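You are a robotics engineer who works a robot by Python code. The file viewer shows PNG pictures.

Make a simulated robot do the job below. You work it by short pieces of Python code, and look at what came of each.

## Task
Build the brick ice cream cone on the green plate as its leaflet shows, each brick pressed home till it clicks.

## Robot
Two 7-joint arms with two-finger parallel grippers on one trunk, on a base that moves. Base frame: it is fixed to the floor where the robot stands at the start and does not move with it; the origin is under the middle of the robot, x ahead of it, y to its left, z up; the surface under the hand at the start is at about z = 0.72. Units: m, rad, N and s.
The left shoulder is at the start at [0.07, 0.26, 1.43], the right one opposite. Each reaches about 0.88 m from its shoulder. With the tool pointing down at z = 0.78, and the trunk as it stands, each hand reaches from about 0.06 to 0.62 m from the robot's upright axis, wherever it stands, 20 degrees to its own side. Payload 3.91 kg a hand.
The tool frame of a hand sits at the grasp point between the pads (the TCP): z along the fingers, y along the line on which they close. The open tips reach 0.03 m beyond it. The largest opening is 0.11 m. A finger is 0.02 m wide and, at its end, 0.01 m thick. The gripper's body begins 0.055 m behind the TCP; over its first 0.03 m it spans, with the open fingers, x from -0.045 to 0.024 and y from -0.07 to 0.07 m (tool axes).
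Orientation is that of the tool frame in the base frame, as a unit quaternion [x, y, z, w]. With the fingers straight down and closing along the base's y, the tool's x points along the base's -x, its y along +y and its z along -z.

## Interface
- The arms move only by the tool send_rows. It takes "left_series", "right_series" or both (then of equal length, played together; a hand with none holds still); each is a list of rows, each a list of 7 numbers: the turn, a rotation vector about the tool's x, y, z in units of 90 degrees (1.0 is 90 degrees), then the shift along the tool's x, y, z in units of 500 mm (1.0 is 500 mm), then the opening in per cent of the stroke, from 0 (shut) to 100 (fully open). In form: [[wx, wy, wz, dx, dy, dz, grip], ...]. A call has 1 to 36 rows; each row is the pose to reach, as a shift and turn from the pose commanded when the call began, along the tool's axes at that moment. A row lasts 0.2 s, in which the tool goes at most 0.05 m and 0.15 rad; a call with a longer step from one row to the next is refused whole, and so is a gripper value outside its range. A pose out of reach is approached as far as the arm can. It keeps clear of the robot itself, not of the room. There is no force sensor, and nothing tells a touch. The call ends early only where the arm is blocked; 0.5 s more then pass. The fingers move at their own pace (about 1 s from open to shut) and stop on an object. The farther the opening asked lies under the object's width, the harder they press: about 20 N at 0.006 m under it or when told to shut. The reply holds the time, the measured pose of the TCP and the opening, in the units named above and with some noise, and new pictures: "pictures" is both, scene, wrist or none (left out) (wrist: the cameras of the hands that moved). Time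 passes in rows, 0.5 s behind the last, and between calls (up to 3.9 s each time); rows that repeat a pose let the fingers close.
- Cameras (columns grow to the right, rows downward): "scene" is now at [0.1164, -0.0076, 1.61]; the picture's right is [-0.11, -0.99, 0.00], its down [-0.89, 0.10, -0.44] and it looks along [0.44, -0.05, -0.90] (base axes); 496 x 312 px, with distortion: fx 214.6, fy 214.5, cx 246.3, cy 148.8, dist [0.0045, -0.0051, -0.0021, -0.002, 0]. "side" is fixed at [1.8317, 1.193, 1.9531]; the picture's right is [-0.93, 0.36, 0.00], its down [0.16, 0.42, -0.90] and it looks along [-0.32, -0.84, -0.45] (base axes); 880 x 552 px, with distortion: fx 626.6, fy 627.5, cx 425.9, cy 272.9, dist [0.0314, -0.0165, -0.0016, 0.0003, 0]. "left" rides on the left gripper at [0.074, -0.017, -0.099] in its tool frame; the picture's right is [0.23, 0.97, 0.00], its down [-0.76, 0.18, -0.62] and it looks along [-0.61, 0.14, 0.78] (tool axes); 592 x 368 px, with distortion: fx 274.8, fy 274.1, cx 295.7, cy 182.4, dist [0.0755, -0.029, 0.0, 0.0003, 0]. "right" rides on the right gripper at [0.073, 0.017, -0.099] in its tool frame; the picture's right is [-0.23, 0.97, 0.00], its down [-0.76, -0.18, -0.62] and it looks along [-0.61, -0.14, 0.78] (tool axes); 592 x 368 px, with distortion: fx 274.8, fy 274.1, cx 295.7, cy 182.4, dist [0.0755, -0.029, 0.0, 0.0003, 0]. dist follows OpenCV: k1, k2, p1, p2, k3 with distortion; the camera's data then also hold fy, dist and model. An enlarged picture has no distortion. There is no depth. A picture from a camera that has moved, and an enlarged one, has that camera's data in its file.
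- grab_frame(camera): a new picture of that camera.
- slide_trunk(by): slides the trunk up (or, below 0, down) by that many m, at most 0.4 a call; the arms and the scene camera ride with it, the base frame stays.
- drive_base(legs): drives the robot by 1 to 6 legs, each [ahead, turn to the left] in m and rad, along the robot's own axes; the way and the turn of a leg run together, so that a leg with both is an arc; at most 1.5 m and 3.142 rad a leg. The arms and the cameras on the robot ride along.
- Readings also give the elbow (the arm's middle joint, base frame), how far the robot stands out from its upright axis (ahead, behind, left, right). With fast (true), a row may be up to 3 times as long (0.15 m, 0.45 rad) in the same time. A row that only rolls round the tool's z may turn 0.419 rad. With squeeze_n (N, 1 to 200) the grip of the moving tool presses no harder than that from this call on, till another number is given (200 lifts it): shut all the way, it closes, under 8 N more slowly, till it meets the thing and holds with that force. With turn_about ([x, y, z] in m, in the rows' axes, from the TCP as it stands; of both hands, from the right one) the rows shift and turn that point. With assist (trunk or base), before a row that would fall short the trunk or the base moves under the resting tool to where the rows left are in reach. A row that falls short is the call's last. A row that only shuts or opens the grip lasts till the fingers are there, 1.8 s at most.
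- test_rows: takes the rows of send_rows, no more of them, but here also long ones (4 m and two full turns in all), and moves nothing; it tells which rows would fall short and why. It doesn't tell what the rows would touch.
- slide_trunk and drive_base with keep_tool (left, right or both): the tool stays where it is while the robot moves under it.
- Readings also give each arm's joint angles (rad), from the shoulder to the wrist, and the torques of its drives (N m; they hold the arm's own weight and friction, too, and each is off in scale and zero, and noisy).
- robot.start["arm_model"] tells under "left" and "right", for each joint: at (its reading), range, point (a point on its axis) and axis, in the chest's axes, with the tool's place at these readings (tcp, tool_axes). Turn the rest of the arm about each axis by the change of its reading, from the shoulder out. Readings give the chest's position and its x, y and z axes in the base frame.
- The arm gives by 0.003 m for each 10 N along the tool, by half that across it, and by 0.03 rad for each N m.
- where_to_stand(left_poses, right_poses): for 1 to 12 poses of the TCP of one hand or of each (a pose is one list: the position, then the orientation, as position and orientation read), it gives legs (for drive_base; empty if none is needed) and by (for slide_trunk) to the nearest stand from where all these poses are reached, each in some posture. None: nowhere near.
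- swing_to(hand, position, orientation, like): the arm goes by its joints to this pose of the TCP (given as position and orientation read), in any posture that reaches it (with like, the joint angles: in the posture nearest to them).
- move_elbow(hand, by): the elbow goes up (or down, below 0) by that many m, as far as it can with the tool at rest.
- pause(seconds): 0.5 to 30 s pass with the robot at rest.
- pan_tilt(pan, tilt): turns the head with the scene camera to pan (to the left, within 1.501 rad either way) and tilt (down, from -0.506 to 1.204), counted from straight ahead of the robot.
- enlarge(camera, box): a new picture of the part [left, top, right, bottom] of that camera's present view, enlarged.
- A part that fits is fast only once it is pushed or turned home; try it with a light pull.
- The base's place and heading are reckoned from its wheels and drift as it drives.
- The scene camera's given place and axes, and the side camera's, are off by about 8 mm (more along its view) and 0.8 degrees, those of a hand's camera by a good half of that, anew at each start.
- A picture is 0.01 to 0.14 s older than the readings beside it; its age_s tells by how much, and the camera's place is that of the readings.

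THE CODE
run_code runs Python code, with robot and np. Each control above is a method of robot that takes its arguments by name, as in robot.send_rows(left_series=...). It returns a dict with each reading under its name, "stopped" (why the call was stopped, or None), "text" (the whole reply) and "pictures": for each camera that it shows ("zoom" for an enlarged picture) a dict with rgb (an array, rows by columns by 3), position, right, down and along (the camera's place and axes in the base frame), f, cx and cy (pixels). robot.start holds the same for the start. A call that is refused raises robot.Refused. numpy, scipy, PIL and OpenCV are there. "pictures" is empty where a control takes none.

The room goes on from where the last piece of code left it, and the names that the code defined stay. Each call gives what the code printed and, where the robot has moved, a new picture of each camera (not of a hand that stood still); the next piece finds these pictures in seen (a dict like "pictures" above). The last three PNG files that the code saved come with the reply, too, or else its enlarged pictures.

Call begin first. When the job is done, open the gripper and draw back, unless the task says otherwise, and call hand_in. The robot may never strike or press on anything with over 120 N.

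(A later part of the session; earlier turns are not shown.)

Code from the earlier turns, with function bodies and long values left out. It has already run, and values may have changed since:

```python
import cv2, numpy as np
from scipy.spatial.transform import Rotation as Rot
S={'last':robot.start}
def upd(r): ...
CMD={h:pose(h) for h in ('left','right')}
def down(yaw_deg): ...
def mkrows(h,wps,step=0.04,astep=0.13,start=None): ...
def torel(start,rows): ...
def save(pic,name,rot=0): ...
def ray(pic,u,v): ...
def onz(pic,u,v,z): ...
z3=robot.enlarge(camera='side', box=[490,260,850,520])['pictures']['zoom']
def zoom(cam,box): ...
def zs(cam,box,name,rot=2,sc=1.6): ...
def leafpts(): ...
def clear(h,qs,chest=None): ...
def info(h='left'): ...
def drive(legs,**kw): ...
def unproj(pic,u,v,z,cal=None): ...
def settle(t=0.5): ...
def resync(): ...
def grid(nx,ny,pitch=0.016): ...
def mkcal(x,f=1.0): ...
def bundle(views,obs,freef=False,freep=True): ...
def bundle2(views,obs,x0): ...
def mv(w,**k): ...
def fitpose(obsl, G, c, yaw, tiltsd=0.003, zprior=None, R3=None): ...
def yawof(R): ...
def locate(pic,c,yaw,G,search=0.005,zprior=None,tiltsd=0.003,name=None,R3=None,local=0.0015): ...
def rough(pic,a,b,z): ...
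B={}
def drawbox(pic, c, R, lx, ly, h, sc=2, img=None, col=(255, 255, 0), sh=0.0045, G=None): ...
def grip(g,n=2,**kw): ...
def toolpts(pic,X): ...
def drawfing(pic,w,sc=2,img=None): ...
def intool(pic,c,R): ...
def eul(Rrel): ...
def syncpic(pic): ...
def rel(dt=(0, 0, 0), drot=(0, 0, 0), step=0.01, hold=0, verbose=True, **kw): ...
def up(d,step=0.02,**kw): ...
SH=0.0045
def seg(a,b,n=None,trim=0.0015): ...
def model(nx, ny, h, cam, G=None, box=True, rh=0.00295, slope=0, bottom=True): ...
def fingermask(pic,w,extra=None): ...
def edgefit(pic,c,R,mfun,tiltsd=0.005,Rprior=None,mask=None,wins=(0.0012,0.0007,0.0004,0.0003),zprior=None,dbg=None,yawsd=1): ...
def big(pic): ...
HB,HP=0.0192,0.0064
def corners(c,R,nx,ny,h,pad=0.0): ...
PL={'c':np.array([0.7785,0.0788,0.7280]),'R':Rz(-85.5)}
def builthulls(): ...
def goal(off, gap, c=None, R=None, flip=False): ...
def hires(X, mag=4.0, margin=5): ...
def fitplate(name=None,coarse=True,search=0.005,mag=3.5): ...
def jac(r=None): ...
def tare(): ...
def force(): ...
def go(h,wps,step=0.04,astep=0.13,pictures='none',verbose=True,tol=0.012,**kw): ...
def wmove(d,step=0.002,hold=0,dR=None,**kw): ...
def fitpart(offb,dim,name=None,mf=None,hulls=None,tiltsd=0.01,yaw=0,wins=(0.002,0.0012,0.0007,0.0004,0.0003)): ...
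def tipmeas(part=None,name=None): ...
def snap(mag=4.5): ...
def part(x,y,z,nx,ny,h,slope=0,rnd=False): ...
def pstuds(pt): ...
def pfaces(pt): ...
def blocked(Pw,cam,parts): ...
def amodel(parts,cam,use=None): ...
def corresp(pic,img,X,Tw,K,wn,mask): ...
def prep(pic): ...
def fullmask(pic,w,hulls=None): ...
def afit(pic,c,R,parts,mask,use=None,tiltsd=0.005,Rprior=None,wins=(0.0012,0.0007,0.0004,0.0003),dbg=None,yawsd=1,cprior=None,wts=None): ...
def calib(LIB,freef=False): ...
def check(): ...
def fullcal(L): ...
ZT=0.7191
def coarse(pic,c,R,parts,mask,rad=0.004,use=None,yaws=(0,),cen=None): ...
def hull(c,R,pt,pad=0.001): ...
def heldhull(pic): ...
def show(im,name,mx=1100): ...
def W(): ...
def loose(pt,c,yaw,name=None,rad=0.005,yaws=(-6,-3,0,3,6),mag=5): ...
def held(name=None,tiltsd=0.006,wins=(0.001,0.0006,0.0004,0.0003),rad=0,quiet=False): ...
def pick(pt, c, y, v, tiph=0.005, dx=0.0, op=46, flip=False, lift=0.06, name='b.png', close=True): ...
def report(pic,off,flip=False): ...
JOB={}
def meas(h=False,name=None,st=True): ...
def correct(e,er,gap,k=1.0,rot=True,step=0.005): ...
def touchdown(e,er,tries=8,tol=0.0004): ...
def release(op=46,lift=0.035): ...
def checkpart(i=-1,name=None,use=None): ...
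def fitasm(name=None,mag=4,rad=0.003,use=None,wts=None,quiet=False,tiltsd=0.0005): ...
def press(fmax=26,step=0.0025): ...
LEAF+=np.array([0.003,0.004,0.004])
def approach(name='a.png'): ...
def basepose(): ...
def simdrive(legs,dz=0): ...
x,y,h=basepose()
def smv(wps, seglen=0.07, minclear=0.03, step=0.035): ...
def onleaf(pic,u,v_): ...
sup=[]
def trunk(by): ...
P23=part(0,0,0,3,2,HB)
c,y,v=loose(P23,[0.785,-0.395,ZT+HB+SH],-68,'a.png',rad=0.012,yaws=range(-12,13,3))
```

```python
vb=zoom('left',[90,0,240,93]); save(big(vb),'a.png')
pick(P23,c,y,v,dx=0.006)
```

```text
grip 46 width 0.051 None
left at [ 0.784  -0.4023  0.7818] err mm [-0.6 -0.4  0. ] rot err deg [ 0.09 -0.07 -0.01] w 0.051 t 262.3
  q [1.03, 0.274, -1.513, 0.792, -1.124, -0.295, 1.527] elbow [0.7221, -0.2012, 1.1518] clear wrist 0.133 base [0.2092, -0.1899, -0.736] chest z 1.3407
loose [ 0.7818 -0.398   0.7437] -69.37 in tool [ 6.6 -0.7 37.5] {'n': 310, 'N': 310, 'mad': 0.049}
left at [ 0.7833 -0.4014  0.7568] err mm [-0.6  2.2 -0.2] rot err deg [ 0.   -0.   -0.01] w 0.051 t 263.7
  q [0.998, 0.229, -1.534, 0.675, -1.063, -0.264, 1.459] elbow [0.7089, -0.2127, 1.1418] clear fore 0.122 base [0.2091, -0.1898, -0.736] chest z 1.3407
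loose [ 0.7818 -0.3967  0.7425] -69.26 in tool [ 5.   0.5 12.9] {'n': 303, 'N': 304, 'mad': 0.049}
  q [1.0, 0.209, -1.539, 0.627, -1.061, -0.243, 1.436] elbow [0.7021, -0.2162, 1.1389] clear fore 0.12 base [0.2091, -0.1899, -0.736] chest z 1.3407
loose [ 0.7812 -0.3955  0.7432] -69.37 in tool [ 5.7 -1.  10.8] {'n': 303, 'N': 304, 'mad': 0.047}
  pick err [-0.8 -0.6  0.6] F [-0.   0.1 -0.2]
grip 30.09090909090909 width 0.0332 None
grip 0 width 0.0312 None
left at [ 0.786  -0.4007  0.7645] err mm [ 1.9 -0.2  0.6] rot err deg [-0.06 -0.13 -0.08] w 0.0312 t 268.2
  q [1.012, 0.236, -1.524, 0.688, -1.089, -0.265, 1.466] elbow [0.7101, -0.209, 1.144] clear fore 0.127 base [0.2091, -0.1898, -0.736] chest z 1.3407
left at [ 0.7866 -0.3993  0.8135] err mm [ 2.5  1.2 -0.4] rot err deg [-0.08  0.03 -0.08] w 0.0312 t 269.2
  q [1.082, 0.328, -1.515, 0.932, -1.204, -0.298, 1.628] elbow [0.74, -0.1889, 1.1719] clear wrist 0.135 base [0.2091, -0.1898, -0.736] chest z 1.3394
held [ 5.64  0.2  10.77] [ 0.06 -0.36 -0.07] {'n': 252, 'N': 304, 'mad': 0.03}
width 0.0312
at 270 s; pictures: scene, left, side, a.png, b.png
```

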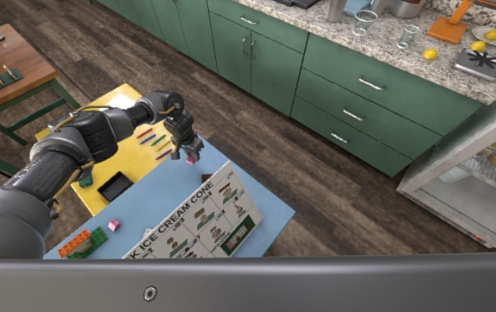

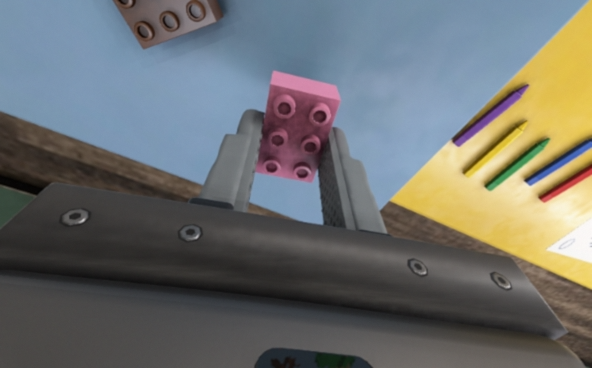

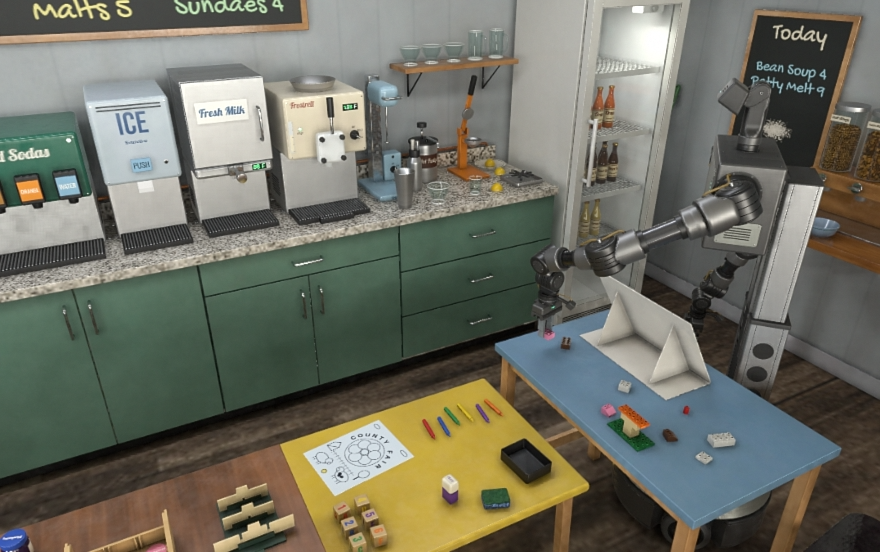

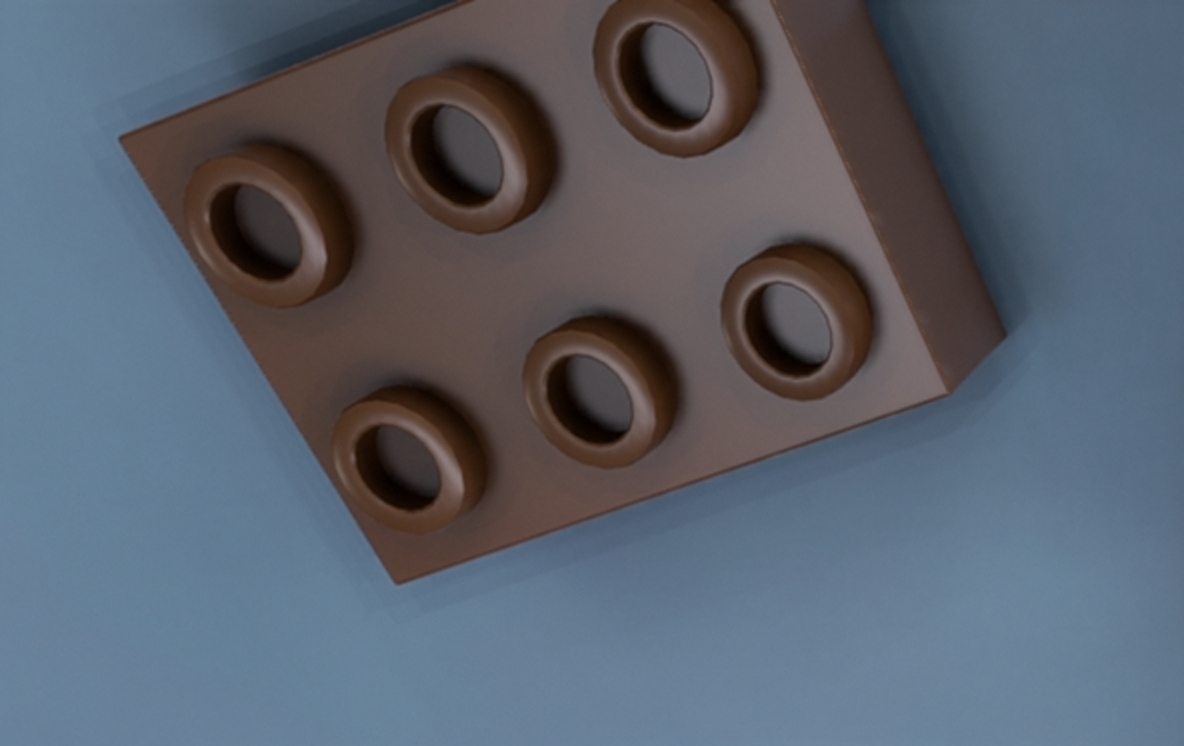

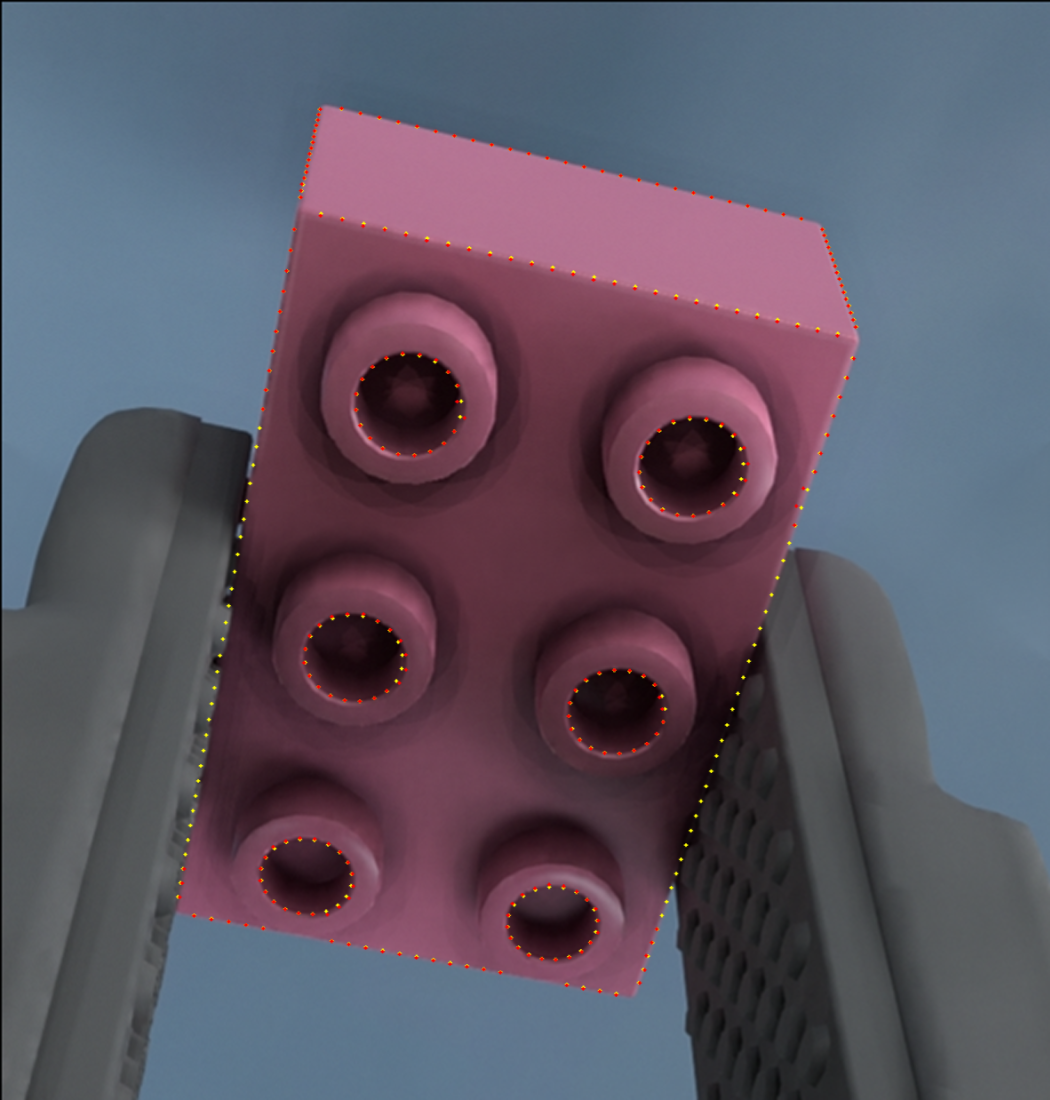

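```python
A=unproj(vb,405/2,463/2,0.743);B_=unproj(vb,662/2,75/2,0.743); C_=unproj(vb,792/2,325/2,0.743); B['brown']=((A+B_)/2,np.degrees(np.arctan2(*(A-C_)[1::-1]))); print(B['brown'])
Z4=3*HB+HP
JOB.clear(); JOB.update(off=(-0.024,0,Z4+HB))
p,R=goal(JOB['off'],0.025)
smv([([0.79,-0.25,0.87],down(-75)),([0.785,-0.02,0.885],down(-85)),([p[0],p[1],0.88],R),(p,R)])
v,e,er=approach()
```

```text
(array([ 0.69978128, -0.39368572,  0.743     ]), np.float64(-128.22058501826285))
at [0.7925, -0.2509, 0.8716]
  q [1.089, 0.796, -1.515, 1.607, -1.283, -0.344, 1.751] elbow [0.7933, -0.0278, 1.2087] clear palm 0.136 base [0.2092, -0.1899, -0.736] chest z 1.3394
at [0.7848, -0.0225, 0.8861]
  q [0.923, 1.37, -1.552, 1.923, -1.019, -0.318, 1.286] elbow [0.7429, 0.1736, 1.2751] clear palm 0.147 base [0.2092, -0.1899, -0.736] chest z 1.3384
at [0.7784, 0.0908, 0.8811]
  q [0.777, 1.587, -1.62, 1.874, -0.75, -0.215, 1.014] elbow [0.702, 0.2292, 1.3195] clear palm 0.166 base [0.2091, -0.1898, -0.736] chest z 1.3389
at [0.7779, 0.0912, 0.849]
  q [0.728, 1.525, -1.651, 1.801, -0.667, -0.218, 0.993] elbow [0.7134, 0.2191, 1.3012] clear palm 0.174 base [0.2091, -0.1899, -0.736] chest z 1.3389
held [ 5.69  0.17 10.69] [ 0.05 -0.36 -0.15] {'n': 254, 'N': 304, 'mad': 0.05}
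seat err mm [ 5.28 -2.62 24.61] deg [ 0.06 -0.08  0.74] F [0. 0. 0.] | plate [0.7824 0.0765 0.7311] -85.5 368 0.068
seat err mm [-0.07  0.5  11.61] deg [-0.04 -0.12 -0.07] F [0.1 0.2 2.7] | plate [0.7826 0.0763 0.7307] -85.4 382 0.049
seat err mm [-0.73  0.77  6.95] deg [ 0.11 -0.04  0.04] F [0.3 0.5 1.7] | plate [0.7809 0.0769 0.731 ] -85.6 381 0.053
at 282 s; pictures: scene, left, side, a.png
```

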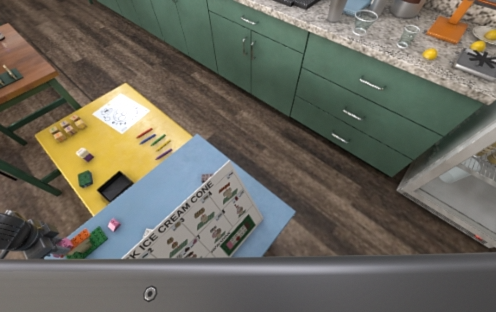

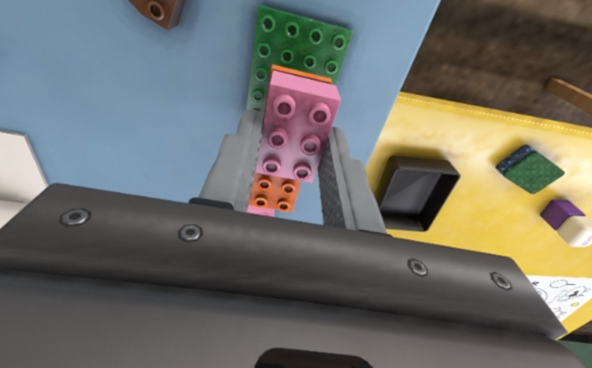

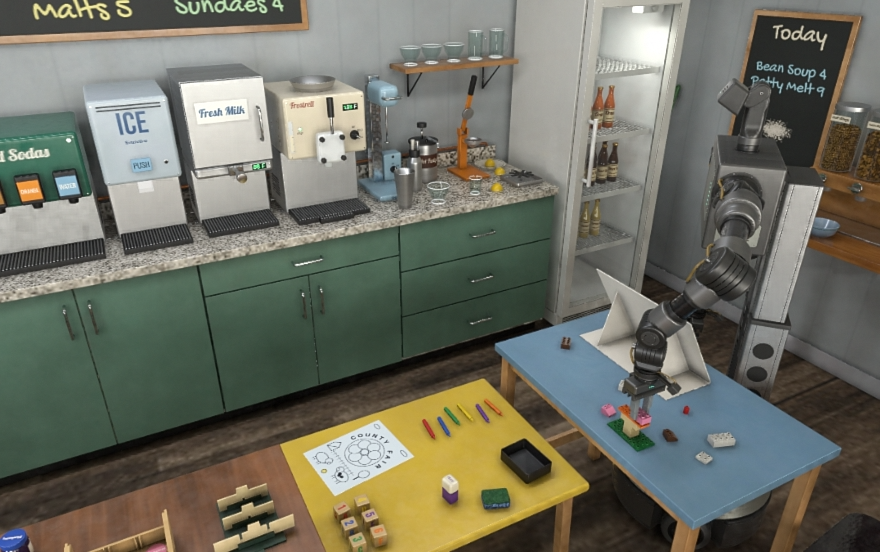

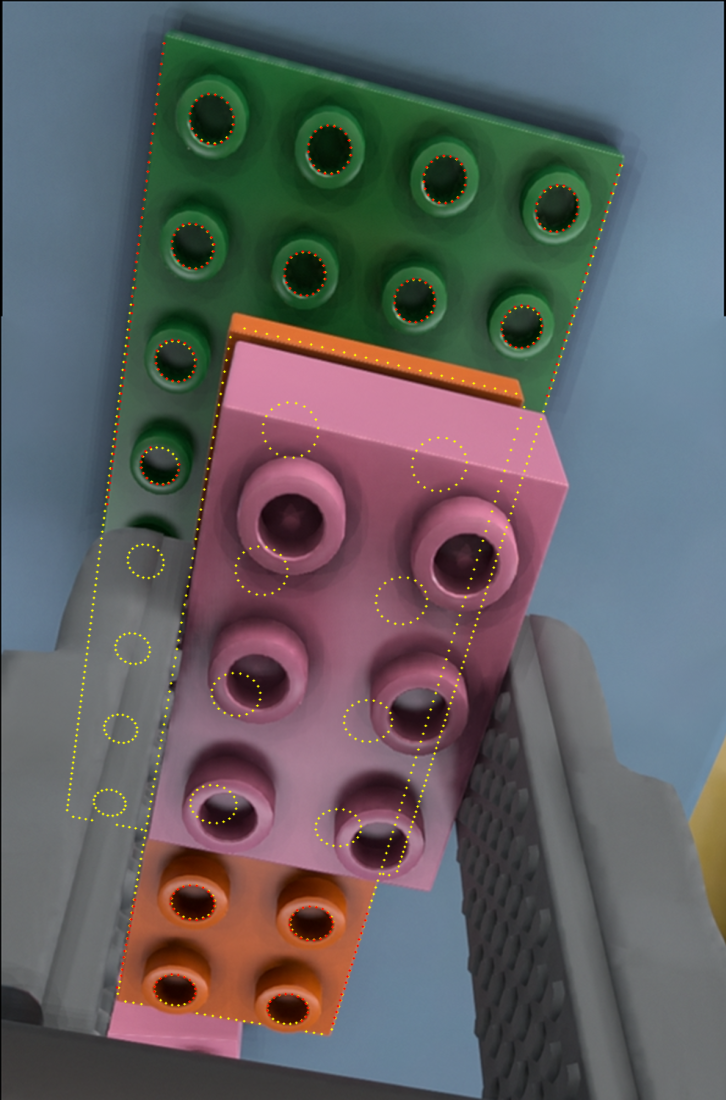

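```python
def press(fmax=26,step=0.002,fhome=19):
    for k in range(12):
        wmove([0,0,-step]); v,e,er=meas(); f=-force()[2]
        if (e[2]<0.0008 and f>fhome) or f>fmax or np.abs(er[:2]).max()>1.3 or S['fit']['mad']>0.12: break
    v,e,er=meas(True,st=False); return e,er
ok,e,er=touchdown(e,er)
if ok: e,er=press(fmax=22,fhome=18)
v=fitasm('a.png')
```

```text
seat err mm [-2.19  0.11  4.16] deg [ 0.01 -0.15 -0.02] F [ 0.4 -0.1 -1.9] | plate [0.7818 0.0765 0.7306] -85.6 413 0.068
seat err mm [-2.11  0.28  5.96] deg [ 0.11 -0.13  0.05] F [-0.1 -0.1 -1.4] | plate [0.7814 0.0775 0.7307] -85.5 418 0.065
seat err mm [0.08 0.22 4.12] deg [ 0.06 -0.1   0.02] F [-0.1  0.   0.9] | plate [0.7818 0.0762 0.7313] -85.6 373 0.046
seat err mm [ 0.41 -0.05  3.26] deg [-0.02 -0.05  0.21] F [-0.1 -0.4 -1.1] | plate [0.7822 0.0769 0.7304] -85.8 372 0.047
seat err mm [ 0.37 -0.05  3.05] deg [0.04 0.01 0.21] F [-0.3 -0.6 -5.9] | plate [0.7822 0.0769 0.7303] -85.8 370 0.045
seat err mm [ 0.3  -0.03  2.77] deg [0.08 0.02 0.2 ] F [ -0.1  -0.7 -11.5] | plate [0.7814 0.0789 0.7303] -85.6 366 0.045
seat err mm [0.13 0.02 2.44] deg [0.17 0.09 0.15] F [ -0.8  -1.4 -15.2] | plate [0.7815 0.0788 0.7301] -85.6 363 0.045
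seat err mm [ 0.13 -0.01  0.12] deg [0.23 0.28 0.16] F [ -0.3  -1.2 -12.5] | plate [0.7818 0.0777 0.7302] -85.7 350 0.052
seat err mm [ 0.14 -0.01  0.03] deg [0.13 0.3  0.18] F [  0.7  -2.1 -20.1] | plate [0.7817 0.0776 0.7302] -85.7 351 0.05
held [ 5.62  0.19 10.82] [ 0.02 -0.37 -0.17] {'n': 253, 'N': 304, 'mad': 0.049}
seat err mm [ 0.21  0.02 -0.1 ] deg [0.16 0.29 0.19] F [  0.7  -2.1 -20.1] | plate [0.7817 0.0776 0.7302] -85.7 351 0.054
asm [0.7817 0.0776 0.7302] -85.71 tilt [0.12 0.12] {'n': 351, 'N': 941, 'mad': 0.052} [276, 0, 0, 0, 75]
at 292 s; pictures: scene, left, side, a.png
```

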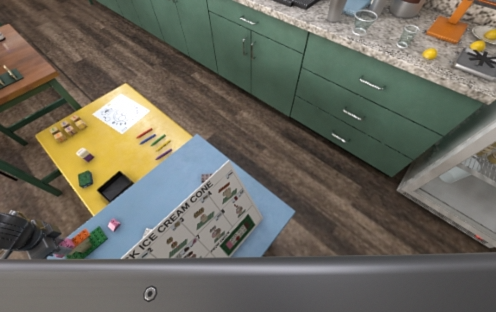

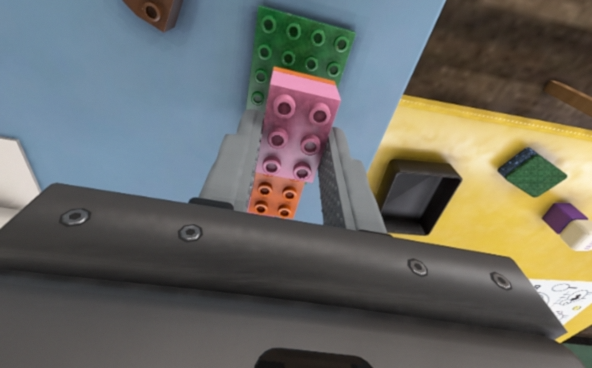

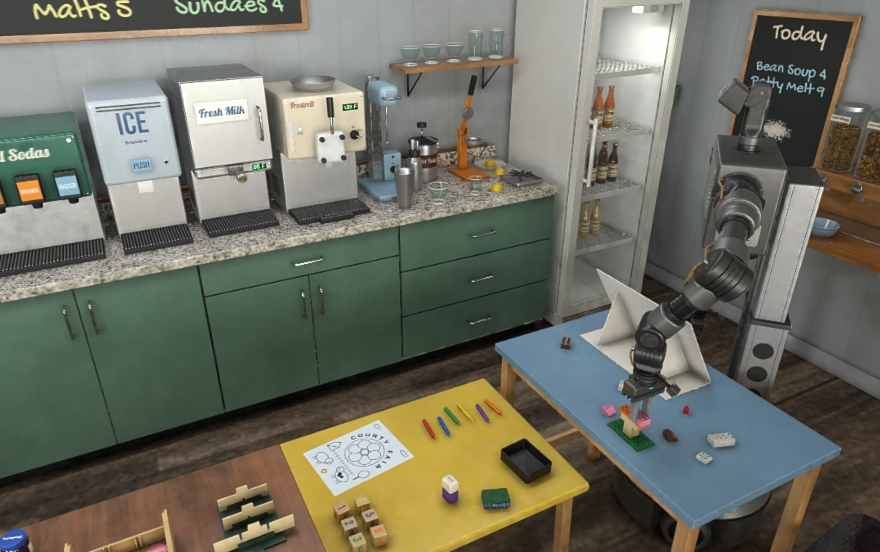

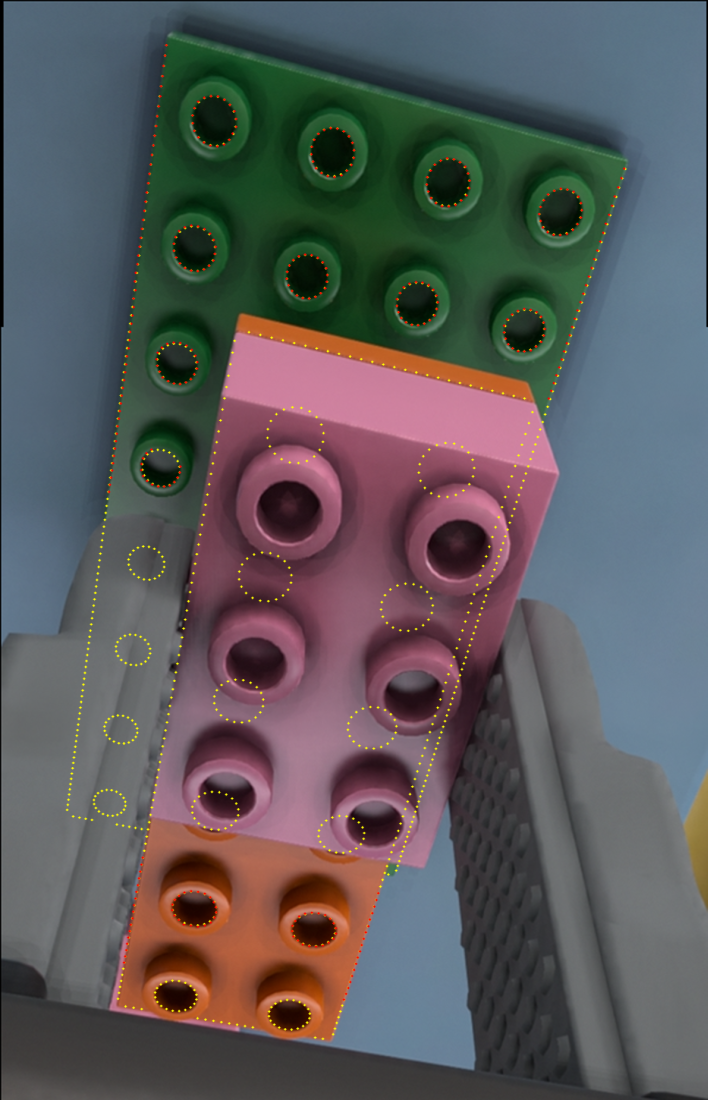

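```python
release(); checkpart()
smv([([0.78,0.07,0.89],down(-85)),([0.785,-0.05,0.885],down(-90)),([0.78,-0.25,0.85],down(-110)),([0.72,-0.375,0.80],down(-128))]); settle()
c,y,v=loose(P23,*B['brown'],'a.png',rad=0.006)
zs('side',[500,230,720,368],'b.png',0,1.2)
```

```text
grip 46 width 0.0509 None
left at [0.7805 0.0949 0.8612] err mm [0.8 3.1 1.8] rot err deg [ 0.11 -0.03 -0.21] w 0.0509 t 295.7
  q [0.723, 1.548, -1.618, 1.819, -0.7, -0.215, 0.979] elbow [0.7075, 0.2194, 1.3065] clear palm 0.174 base [0.2091, -0.1898, -0.736] chest z 1.3393
asm [0.7806 0.077  0.7304] -85.76 tilt [0.12 0.08] {'n': 632, 'N': 654, 'mad': 0.055} [427, 0, 0, 0, 205]
part 5 off by mm [ 0.32 -0.12 -0.15] deg [0.23 0.28 0.24] {'n': 308, 'N': 308, 'mad': 0.045}
at [0.7821, 0.0738, 0.8919]
  q [0.78, 1.574, -1.55, 1.902, -0.833, -0.223, 1.056] elbow [0.7042, 0.2255, 1.3185] clear palm 0.16 base [0.2091, -0.1899, -0.736] chest z 1.3393
at [0.7844, -0.0465, 0.8861]
  q [0.949, 1.306, -1.543, 1.909, -1.066, -0.328, 1.243] elbow [0.7508, 0.1566, 1.2661] clear palm 0.144 base [0.2091, -0.1898, -0.736] chest z 1.3394
at [0.7774, -0.2464, 0.852]
  q [1.068, 0.787, -1.569, 1.614, -1.215, -0.36, 1.143] elbow [0.7835, -0.029, 1.1998] clear palm 0.129 base [0.2092, -0.1899, -0.736] chest z 1.3384
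at [0.7173, -0.3726, 0.7991]
  q [1.056, 0.403, -1.656, 1.288, -1.147, -0.367, 0.887] elbow [0.7489, -0.1615, 1.1607] clear palm 0.065 base [0.2091, -0.1899, -0.736] chest z 1.3412
loose [ 0.6993 -0.3937  0.7438] -128.03 in tool [-27.   -0.5  55.9] {'n': 297, 'N': 304, 'mad': 0.054}
at 305 s; pictures: scene, left, side, a.png, b.png
```

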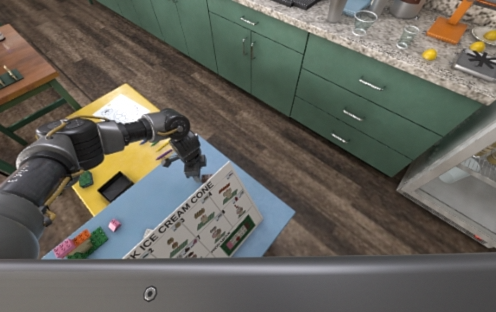

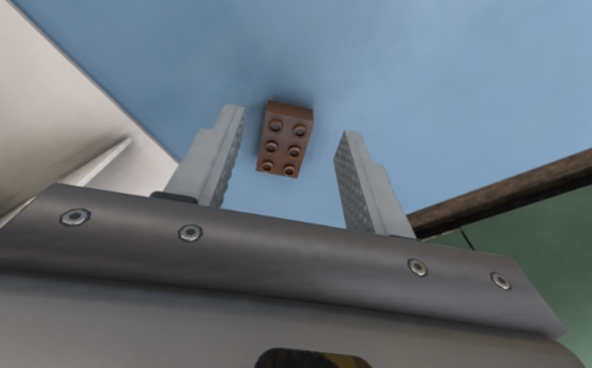

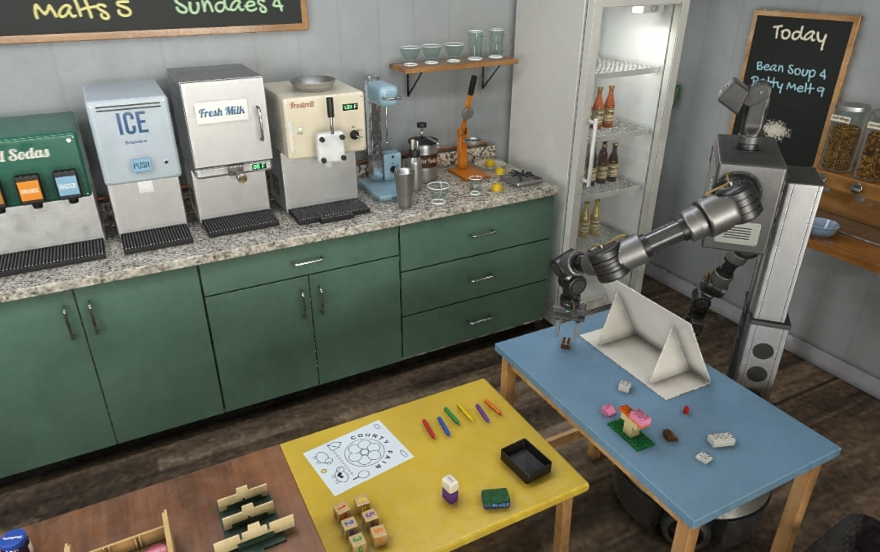

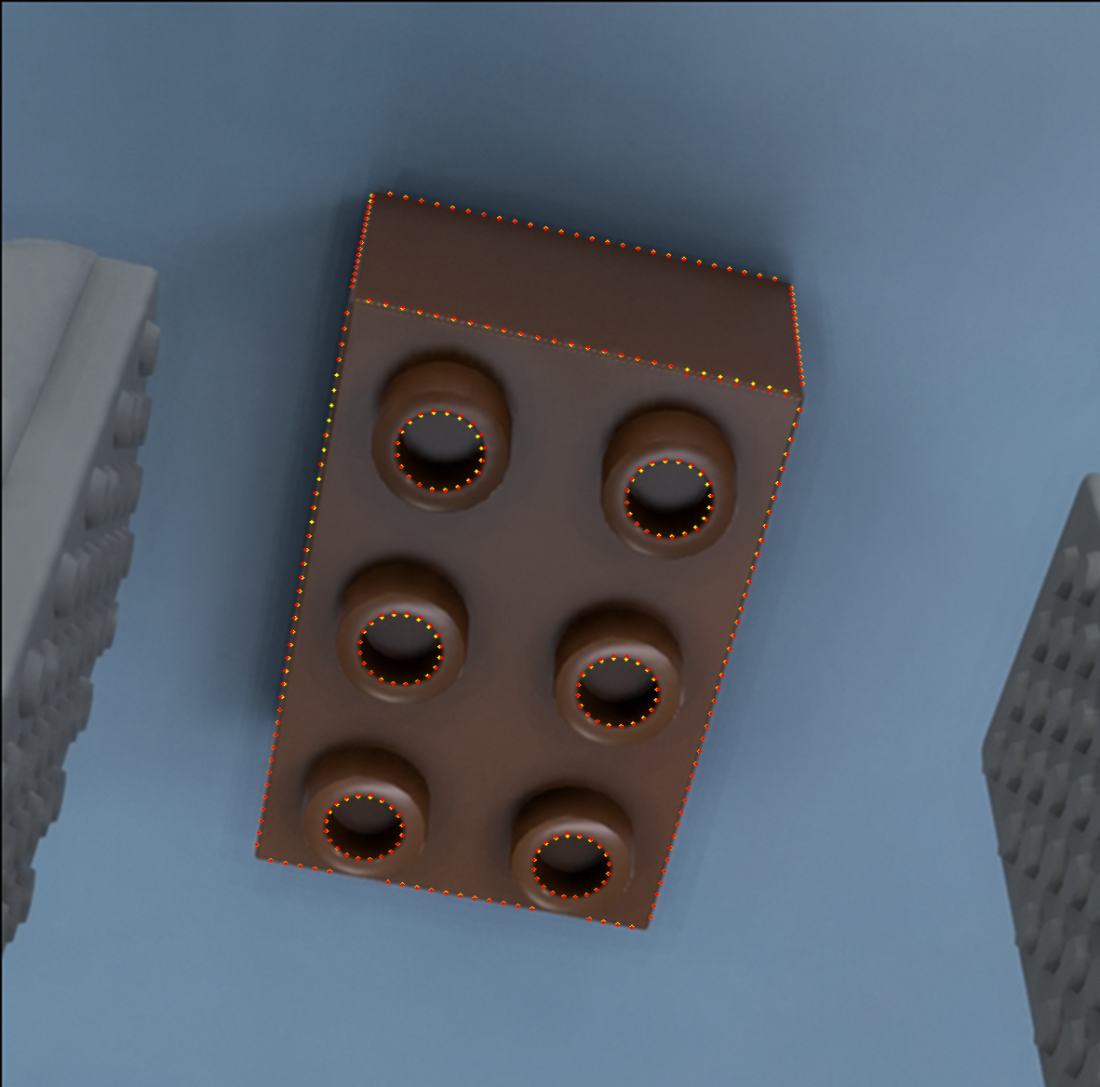

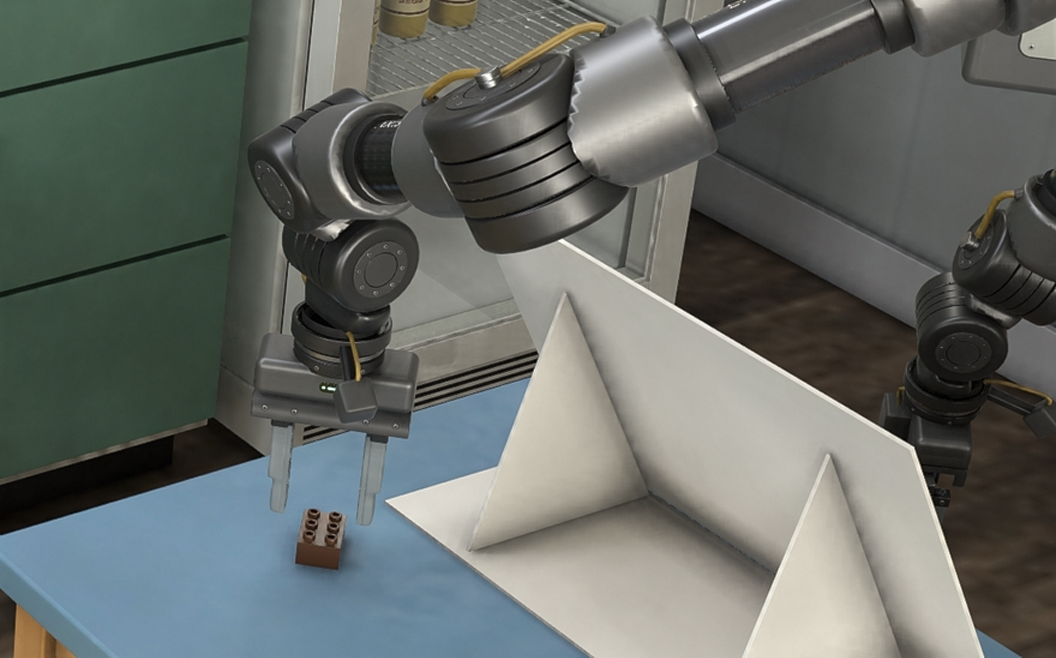

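```python
pick(P23,c,y,v,dx=-0.006,lift=0.04)
def approach(name='a.png',side=0.0):
    sd=np.array([side,0,0])
    settle(); tare(); v,e,er=meas(True,st=False); syncpic(v)
    if side: correct(e-2*sd,er,0.026,step=0.01); v,e,er=meas()
    correct(e-1.5*sd,er,0.0115,step=0.006); v,e,er=meas()
    correct(e-0.5*sd,er,0.0068); v,e,er=meas(name=name); tare(); return v,e,er
JOB.clear(); JOB.update(off=(0.024,0,Z4+HB))
p,R=goal(np.array(JOB['off'])+[0.004,0,0],0.034)
smv([([0.78,-0.27,0.85],down(-110)),([0.785,-0.05,0.885],down(-86)),([p[0],p[1],0.88],R),(p,R)])
v,e,er=approach(side=0.0015)
```

```text
grip 46 width 0.0509 None
left at [ 0.7036 -0.3878  0.7822] err mm [0.6 1.2 0.4] rot err deg [ 0.21  0.1  -0.12] w 0.0509 t 306.7
  q [1.031, 0.337, -1.665, 1.204, -1.122, -0.372, 0.873] elbow [0.7349, -0.177, 1.1499] clear palm 0.048 base [0.2091, -0.1899, -0.736] chest z 1.3416
loose [ 0.6985 -0.3946  0.7426] -128.0 in tool [-7.6  0.3 38.5] {'n': 307, 'N': 307, 'mad': 0.052}
left at [ 0.7033 -0.3881  0.7565] err mm [1.1 1.8 0.6] rot err deg [ 0.36  0.05 -0.15] w 0.0509 t 308.2
  q [0.995, 0.305, -1.682, 1.105, -1.059, -0.356, 0.805] elbow [0.7212, -0.1841, 1.1345] clear palm 0.042 base [0.2091, -0.1899, -0.736] chest z 1.3416
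loose [ 0.6979 -0.3949  0.7427] -127.95 in tool [-7.2 -0.1 13.3] {'n': 291, 'N': 300, 'mad': 0.031}
  q [0.993, 0.307, -1.682, 1.114, -1.051, -0.368, 0.808] elbow [0.7212, -0.1849, 1.1377] clear palm 0.041 base [0.2091, -0.1899, -0.736] chest z 1.3416
loose [ 0.6983 -0.3947  0.7425] -127.97 in tool [-5.8 -0.1 12.2] {'n': 290, 'N': 300, 'mad': 0.032}
  pick err [ 0.1  0.2 -0.9] F [-0.6 -0.3  0.2]
  q [0.991, 0.302, -1.681, 1.098, -1.049, -0.351, 0.798] elbow [0.7218, -0.1857, 1.1362] clear palm 0.041 base [0.2091, -0.1899, -0.736] chest z 1.3416
loose [ 0.6992 -0.3944  0.7428] -128.12 in tool [-4.8 -0.2 11.1] {'n': 292, 'N': 300, 'mad': 0.027}
  pick err [0.5 1.1 0.2] F [-0.2 -0.1 -0.1]
grip 30.09090909090909 width 0.0329 None
grip 0 width 0.0308 None
left at [ 0.7039 -0.3892  0.7645] err mm [1.5 1.6 0.6] rot err deg [-0.12 -0.03 -0.15] w 0.0308 t 313.7
  q [1.004, 0.319, -1.669, 1.143, -1.077, -0.363, 0.824] elbow [0.7243, -0.1822, 1.1383] clear palm 0.044 base [0.2091, -0.1899, -0.736] chest z 1.3416
left at [ 0.702  -0.3903  0.7952] err mm [-0.4  0.5  1.3] rot err deg [-0.07 -0.13 -0.15] w 0.0308 t 314.6
  q [1.038, 0.353, -1.639, 1.244, -1.152, -0.38, 0.892] elbow [0.734, -0.1761, 1.1524] clear palm 0.05 base [0.2091, -0.1899, -0.736] chest z 1.3416
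held [-5.38  0.19 11.04] [-0.04  0.06  0.02] {'n': 229, 'N': 300, 'mad': 0.029}
width 0.0308
at [0.778, -0.2664, 0.8494]
  q [1.065, 0.737, -1.552, 1.562, -1.23, -0.367, 1.143] elbow [0.787, -0.0433, 1.1942] clear palm 0.128 base [0.2091, -0.1898, -0.736] chest z 1.3418
at [0.7853, -0.0516, 0.8848]
  q [0.927, 1.302, -1.515, 1.922, -1.082, -0.346, 1.333] elbow [0.7497, 0.1542, 1.2627] clear palm 0.142 base [0.2091, -0.1899, -0.736] chest z 1.3399
at [0.7809, 0.0558, 0.8833]
  q [0.791, 1.531, -1.56, 1.897, -0.833, -0.25, 1.08] elbow [0.7124, 0.2171, 1.3056] clear palm 0.155 base [0.2091, -0.1899, -0.736] chest z 1.3399
at [0.7792, 0.0563, 0.8604]
  q [0.752, 1.492, -1.583, 1.852, -0.775, -0.258, 1.061] elbow [0.7178, 0.2102, 1.296] clear palm 0.158 base [0.2092, -0.1899, -0.736] chest z 1.3399
held [-5.32  0.18 10.93] [-0.02  0.01 -0.03] {'n': 233, 'N': 300, 'mad': 0.047}
seat err mm [ 1.57 -2.77 35.16] deg [-0.01 -0.04  0.45] F [0. 0. 0.] | plate [0.7812 0.0772 0.7304] -85.7 371 0.068
seat err mm [ 3.35 -1.02 25.47] deg [-0.02 -0.04 -0.07] F [0.2 0.1 0.9] | plate [0.7808 0.0766 0.7299] -85.7 377 0.084
seat err mm [ 2.5   1.59 10.45] deg [-0.09  0.01 -0.02] F [0.7 0.1 1.1] | plate [0.7797 0.0767 0.7293] -85.8 312 0.072
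seat err mm [0.94 0.26 7.59] deg [ 0.01  0.05 -0.03] F [0.4 0.2 2.5] | plate [0.7817 0.0768 0.7306] -85.8 294 0.083
at 327 s; pictures: scene, left, side, b.png, a.png
```

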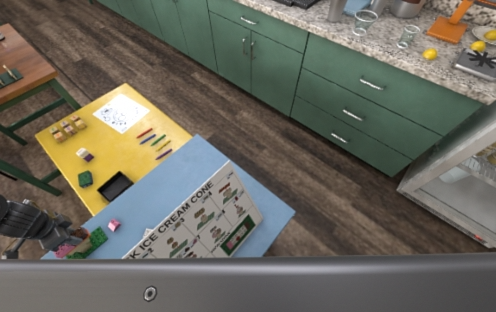

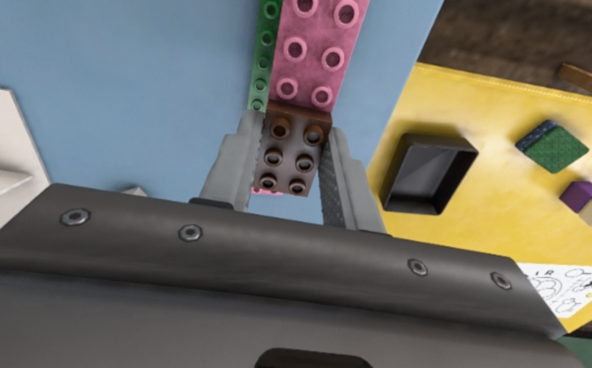

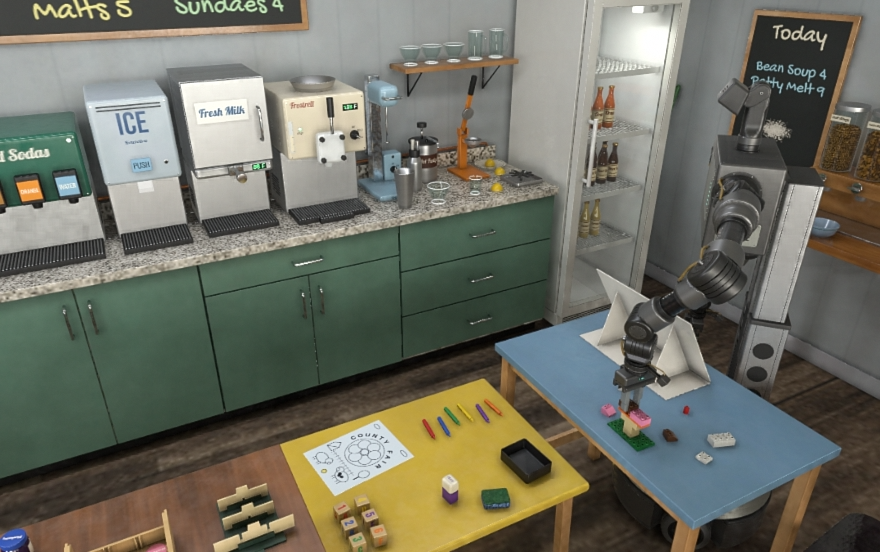

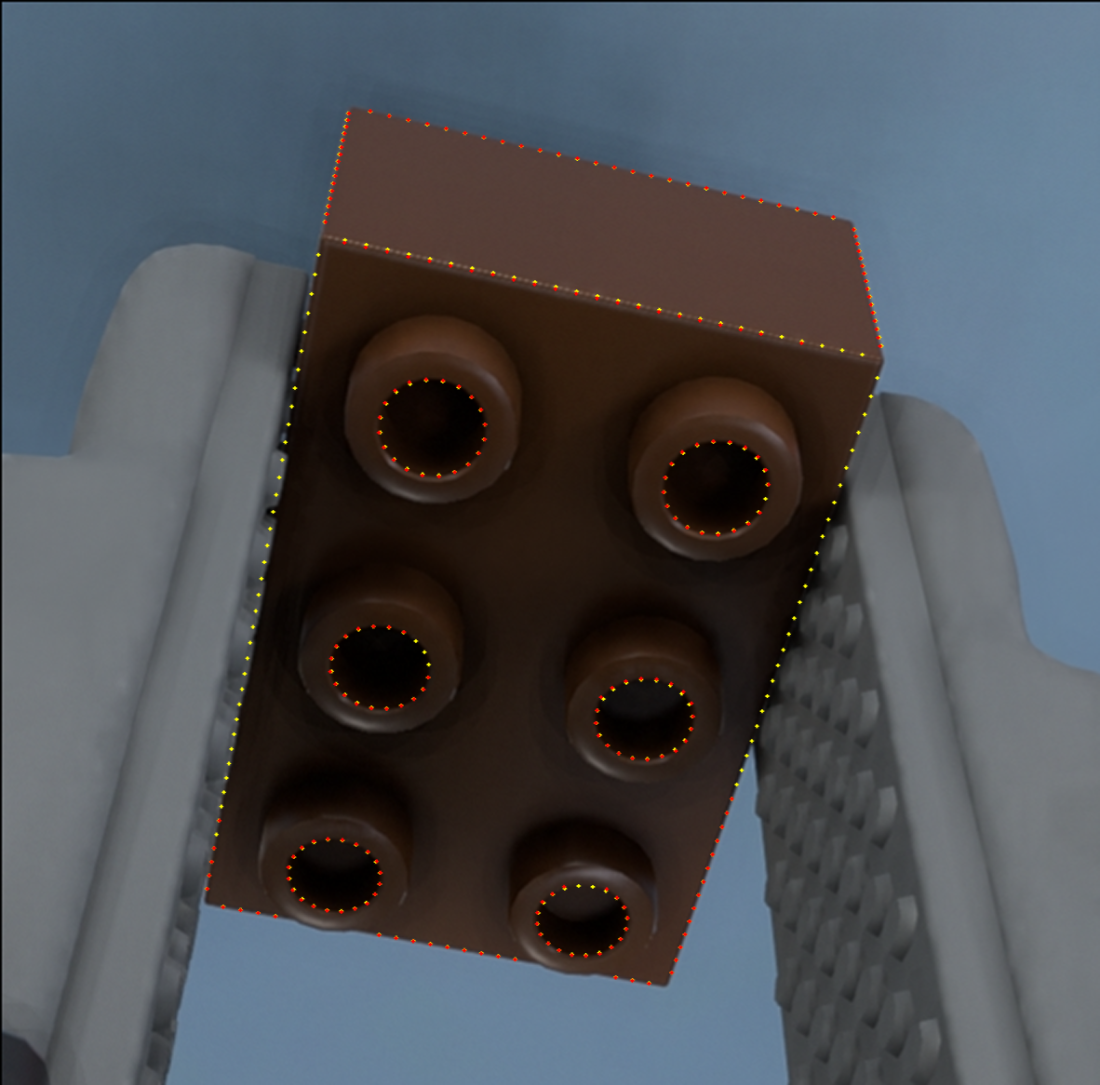

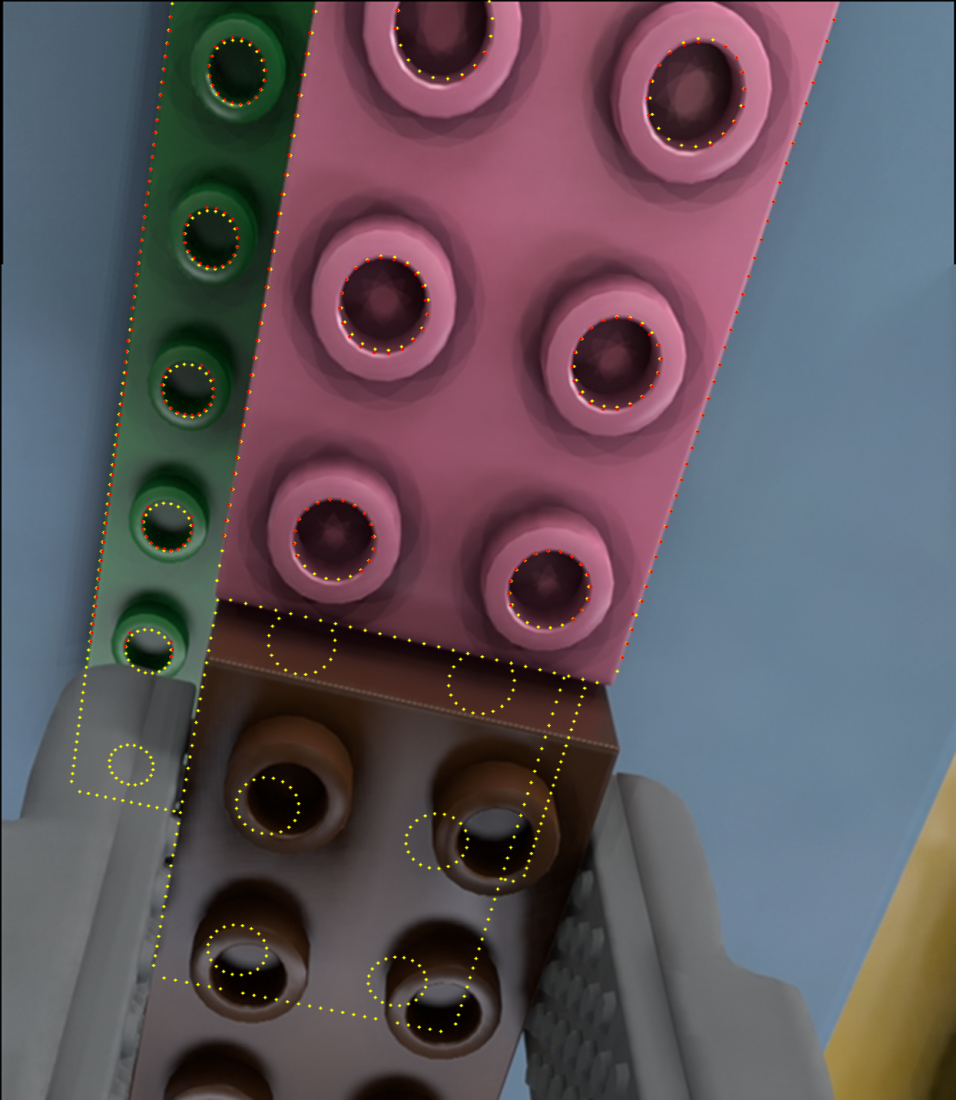

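```python
JOB['wts']={0:0.4}
v,e,er=meas(st=False)
def touchdown(e,er,tries=8,tol=0.0004,aim=(0,0)):
    a=np.array([*aim,0.])
    for k in range(tries):
        correct(e-a,er,0.0035,rot=False,step=0.001); v,e,er=meas()
        for j in range(2):
            if force()[2]>-2 and e[2]>0.0037 and np.abs((e-a)[:2]).max()<tol*1.5:
                wmove([0,0,-0.0012]); v,e,er=meas()
        if e[2]<0.0036 or np.abs((e-a)[:2]).max()<tol: return True,e,er
        wmove(PL['R']@np.array([0,0,0.002+max(0,-force()[2])/2400])); v,e,er=meas()
    return False,e,er
ok,e,er=touchdown(e,er,aim=(0.00015,0))
if ok: e,er=press(fmax=22,fhome=18)
v=fitasm('a.png')
```

```text
seat err mm [0.81 0.25 7.34] deg [ 0.05  0.12 -0.11] F [0. 0. 0.] | plate [0.7817 0.0766 0.7309] -85.7 269 0.068
seat err mm [0.27 0.2  3.47] deg [ 0.02 -0.   -0.14] F [-0.4 -0.2 -0.9] | plate [0.7816 0.077  0.7312] -85.6 278 0.071
seat err mm [0.05 0.09 2.61] deg [ 0.17  0.01 -0.  ] F [-0.9  0.4 -4.7] | plate [0.7801 0.0757 0.7304] -85.8 252 0.075
seat err mm [-0.06  0.11  2.1 ] deg [0.18 0.02 0.05] F [-0.4  0.3 -9.6] | plate [0.7801 0.0753 0.7305] -85.9 248 0.073
seat err mm [-0.18  0.22  1.55] deg [0.46 0.2  0.08] F [  1.9   1.3 -13.7] | plate [0.7799 0.077  0.7307] -85.9 236 0.074
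seat err mm [-0.19  0.21  1.28] deg [0.5  0.16 0.06] F [  1.6   0.9 -15.5] | plate [0.7799 0.0769 0.7308] -85.8 239 0.083
seat err mm [-0.23  0.35 -1.35] deg [0.63 0.16 0.16] F [ -0.8   0.4 -14.6] | plate [0.782  0.0755 0.7302] -86.0 188 0.057
seat err mm [-0.28  0.2  -1.13] deg [0.38 0.14 0.08] F [  1.8   1.2 -20.6] | plate [0.7806 0.0755 0.7302] -85.9 232 0.081
held [-4.87  0.1  10.3 ] [0.17 0.14 0.01] {'n': 197, 'N': 300, 'mad': 0.055}
seat err mm [-0.77  0.04 -0.51] deg [0.19 0.26 0.05] F [  1.8   1.2 -20.6] | plate [0.7806 0.0755 0.7302] -85.9 236 0.084
asm [0.7806 0.0769 0.73  ] -85.75 tilt [0.08 0.11] {'n': 220, 'N': 850, 'mad': 0.077} [130, 0, 0, 0, 0, 90]
at 334 s; pictures: scene, left, side, a.png
```

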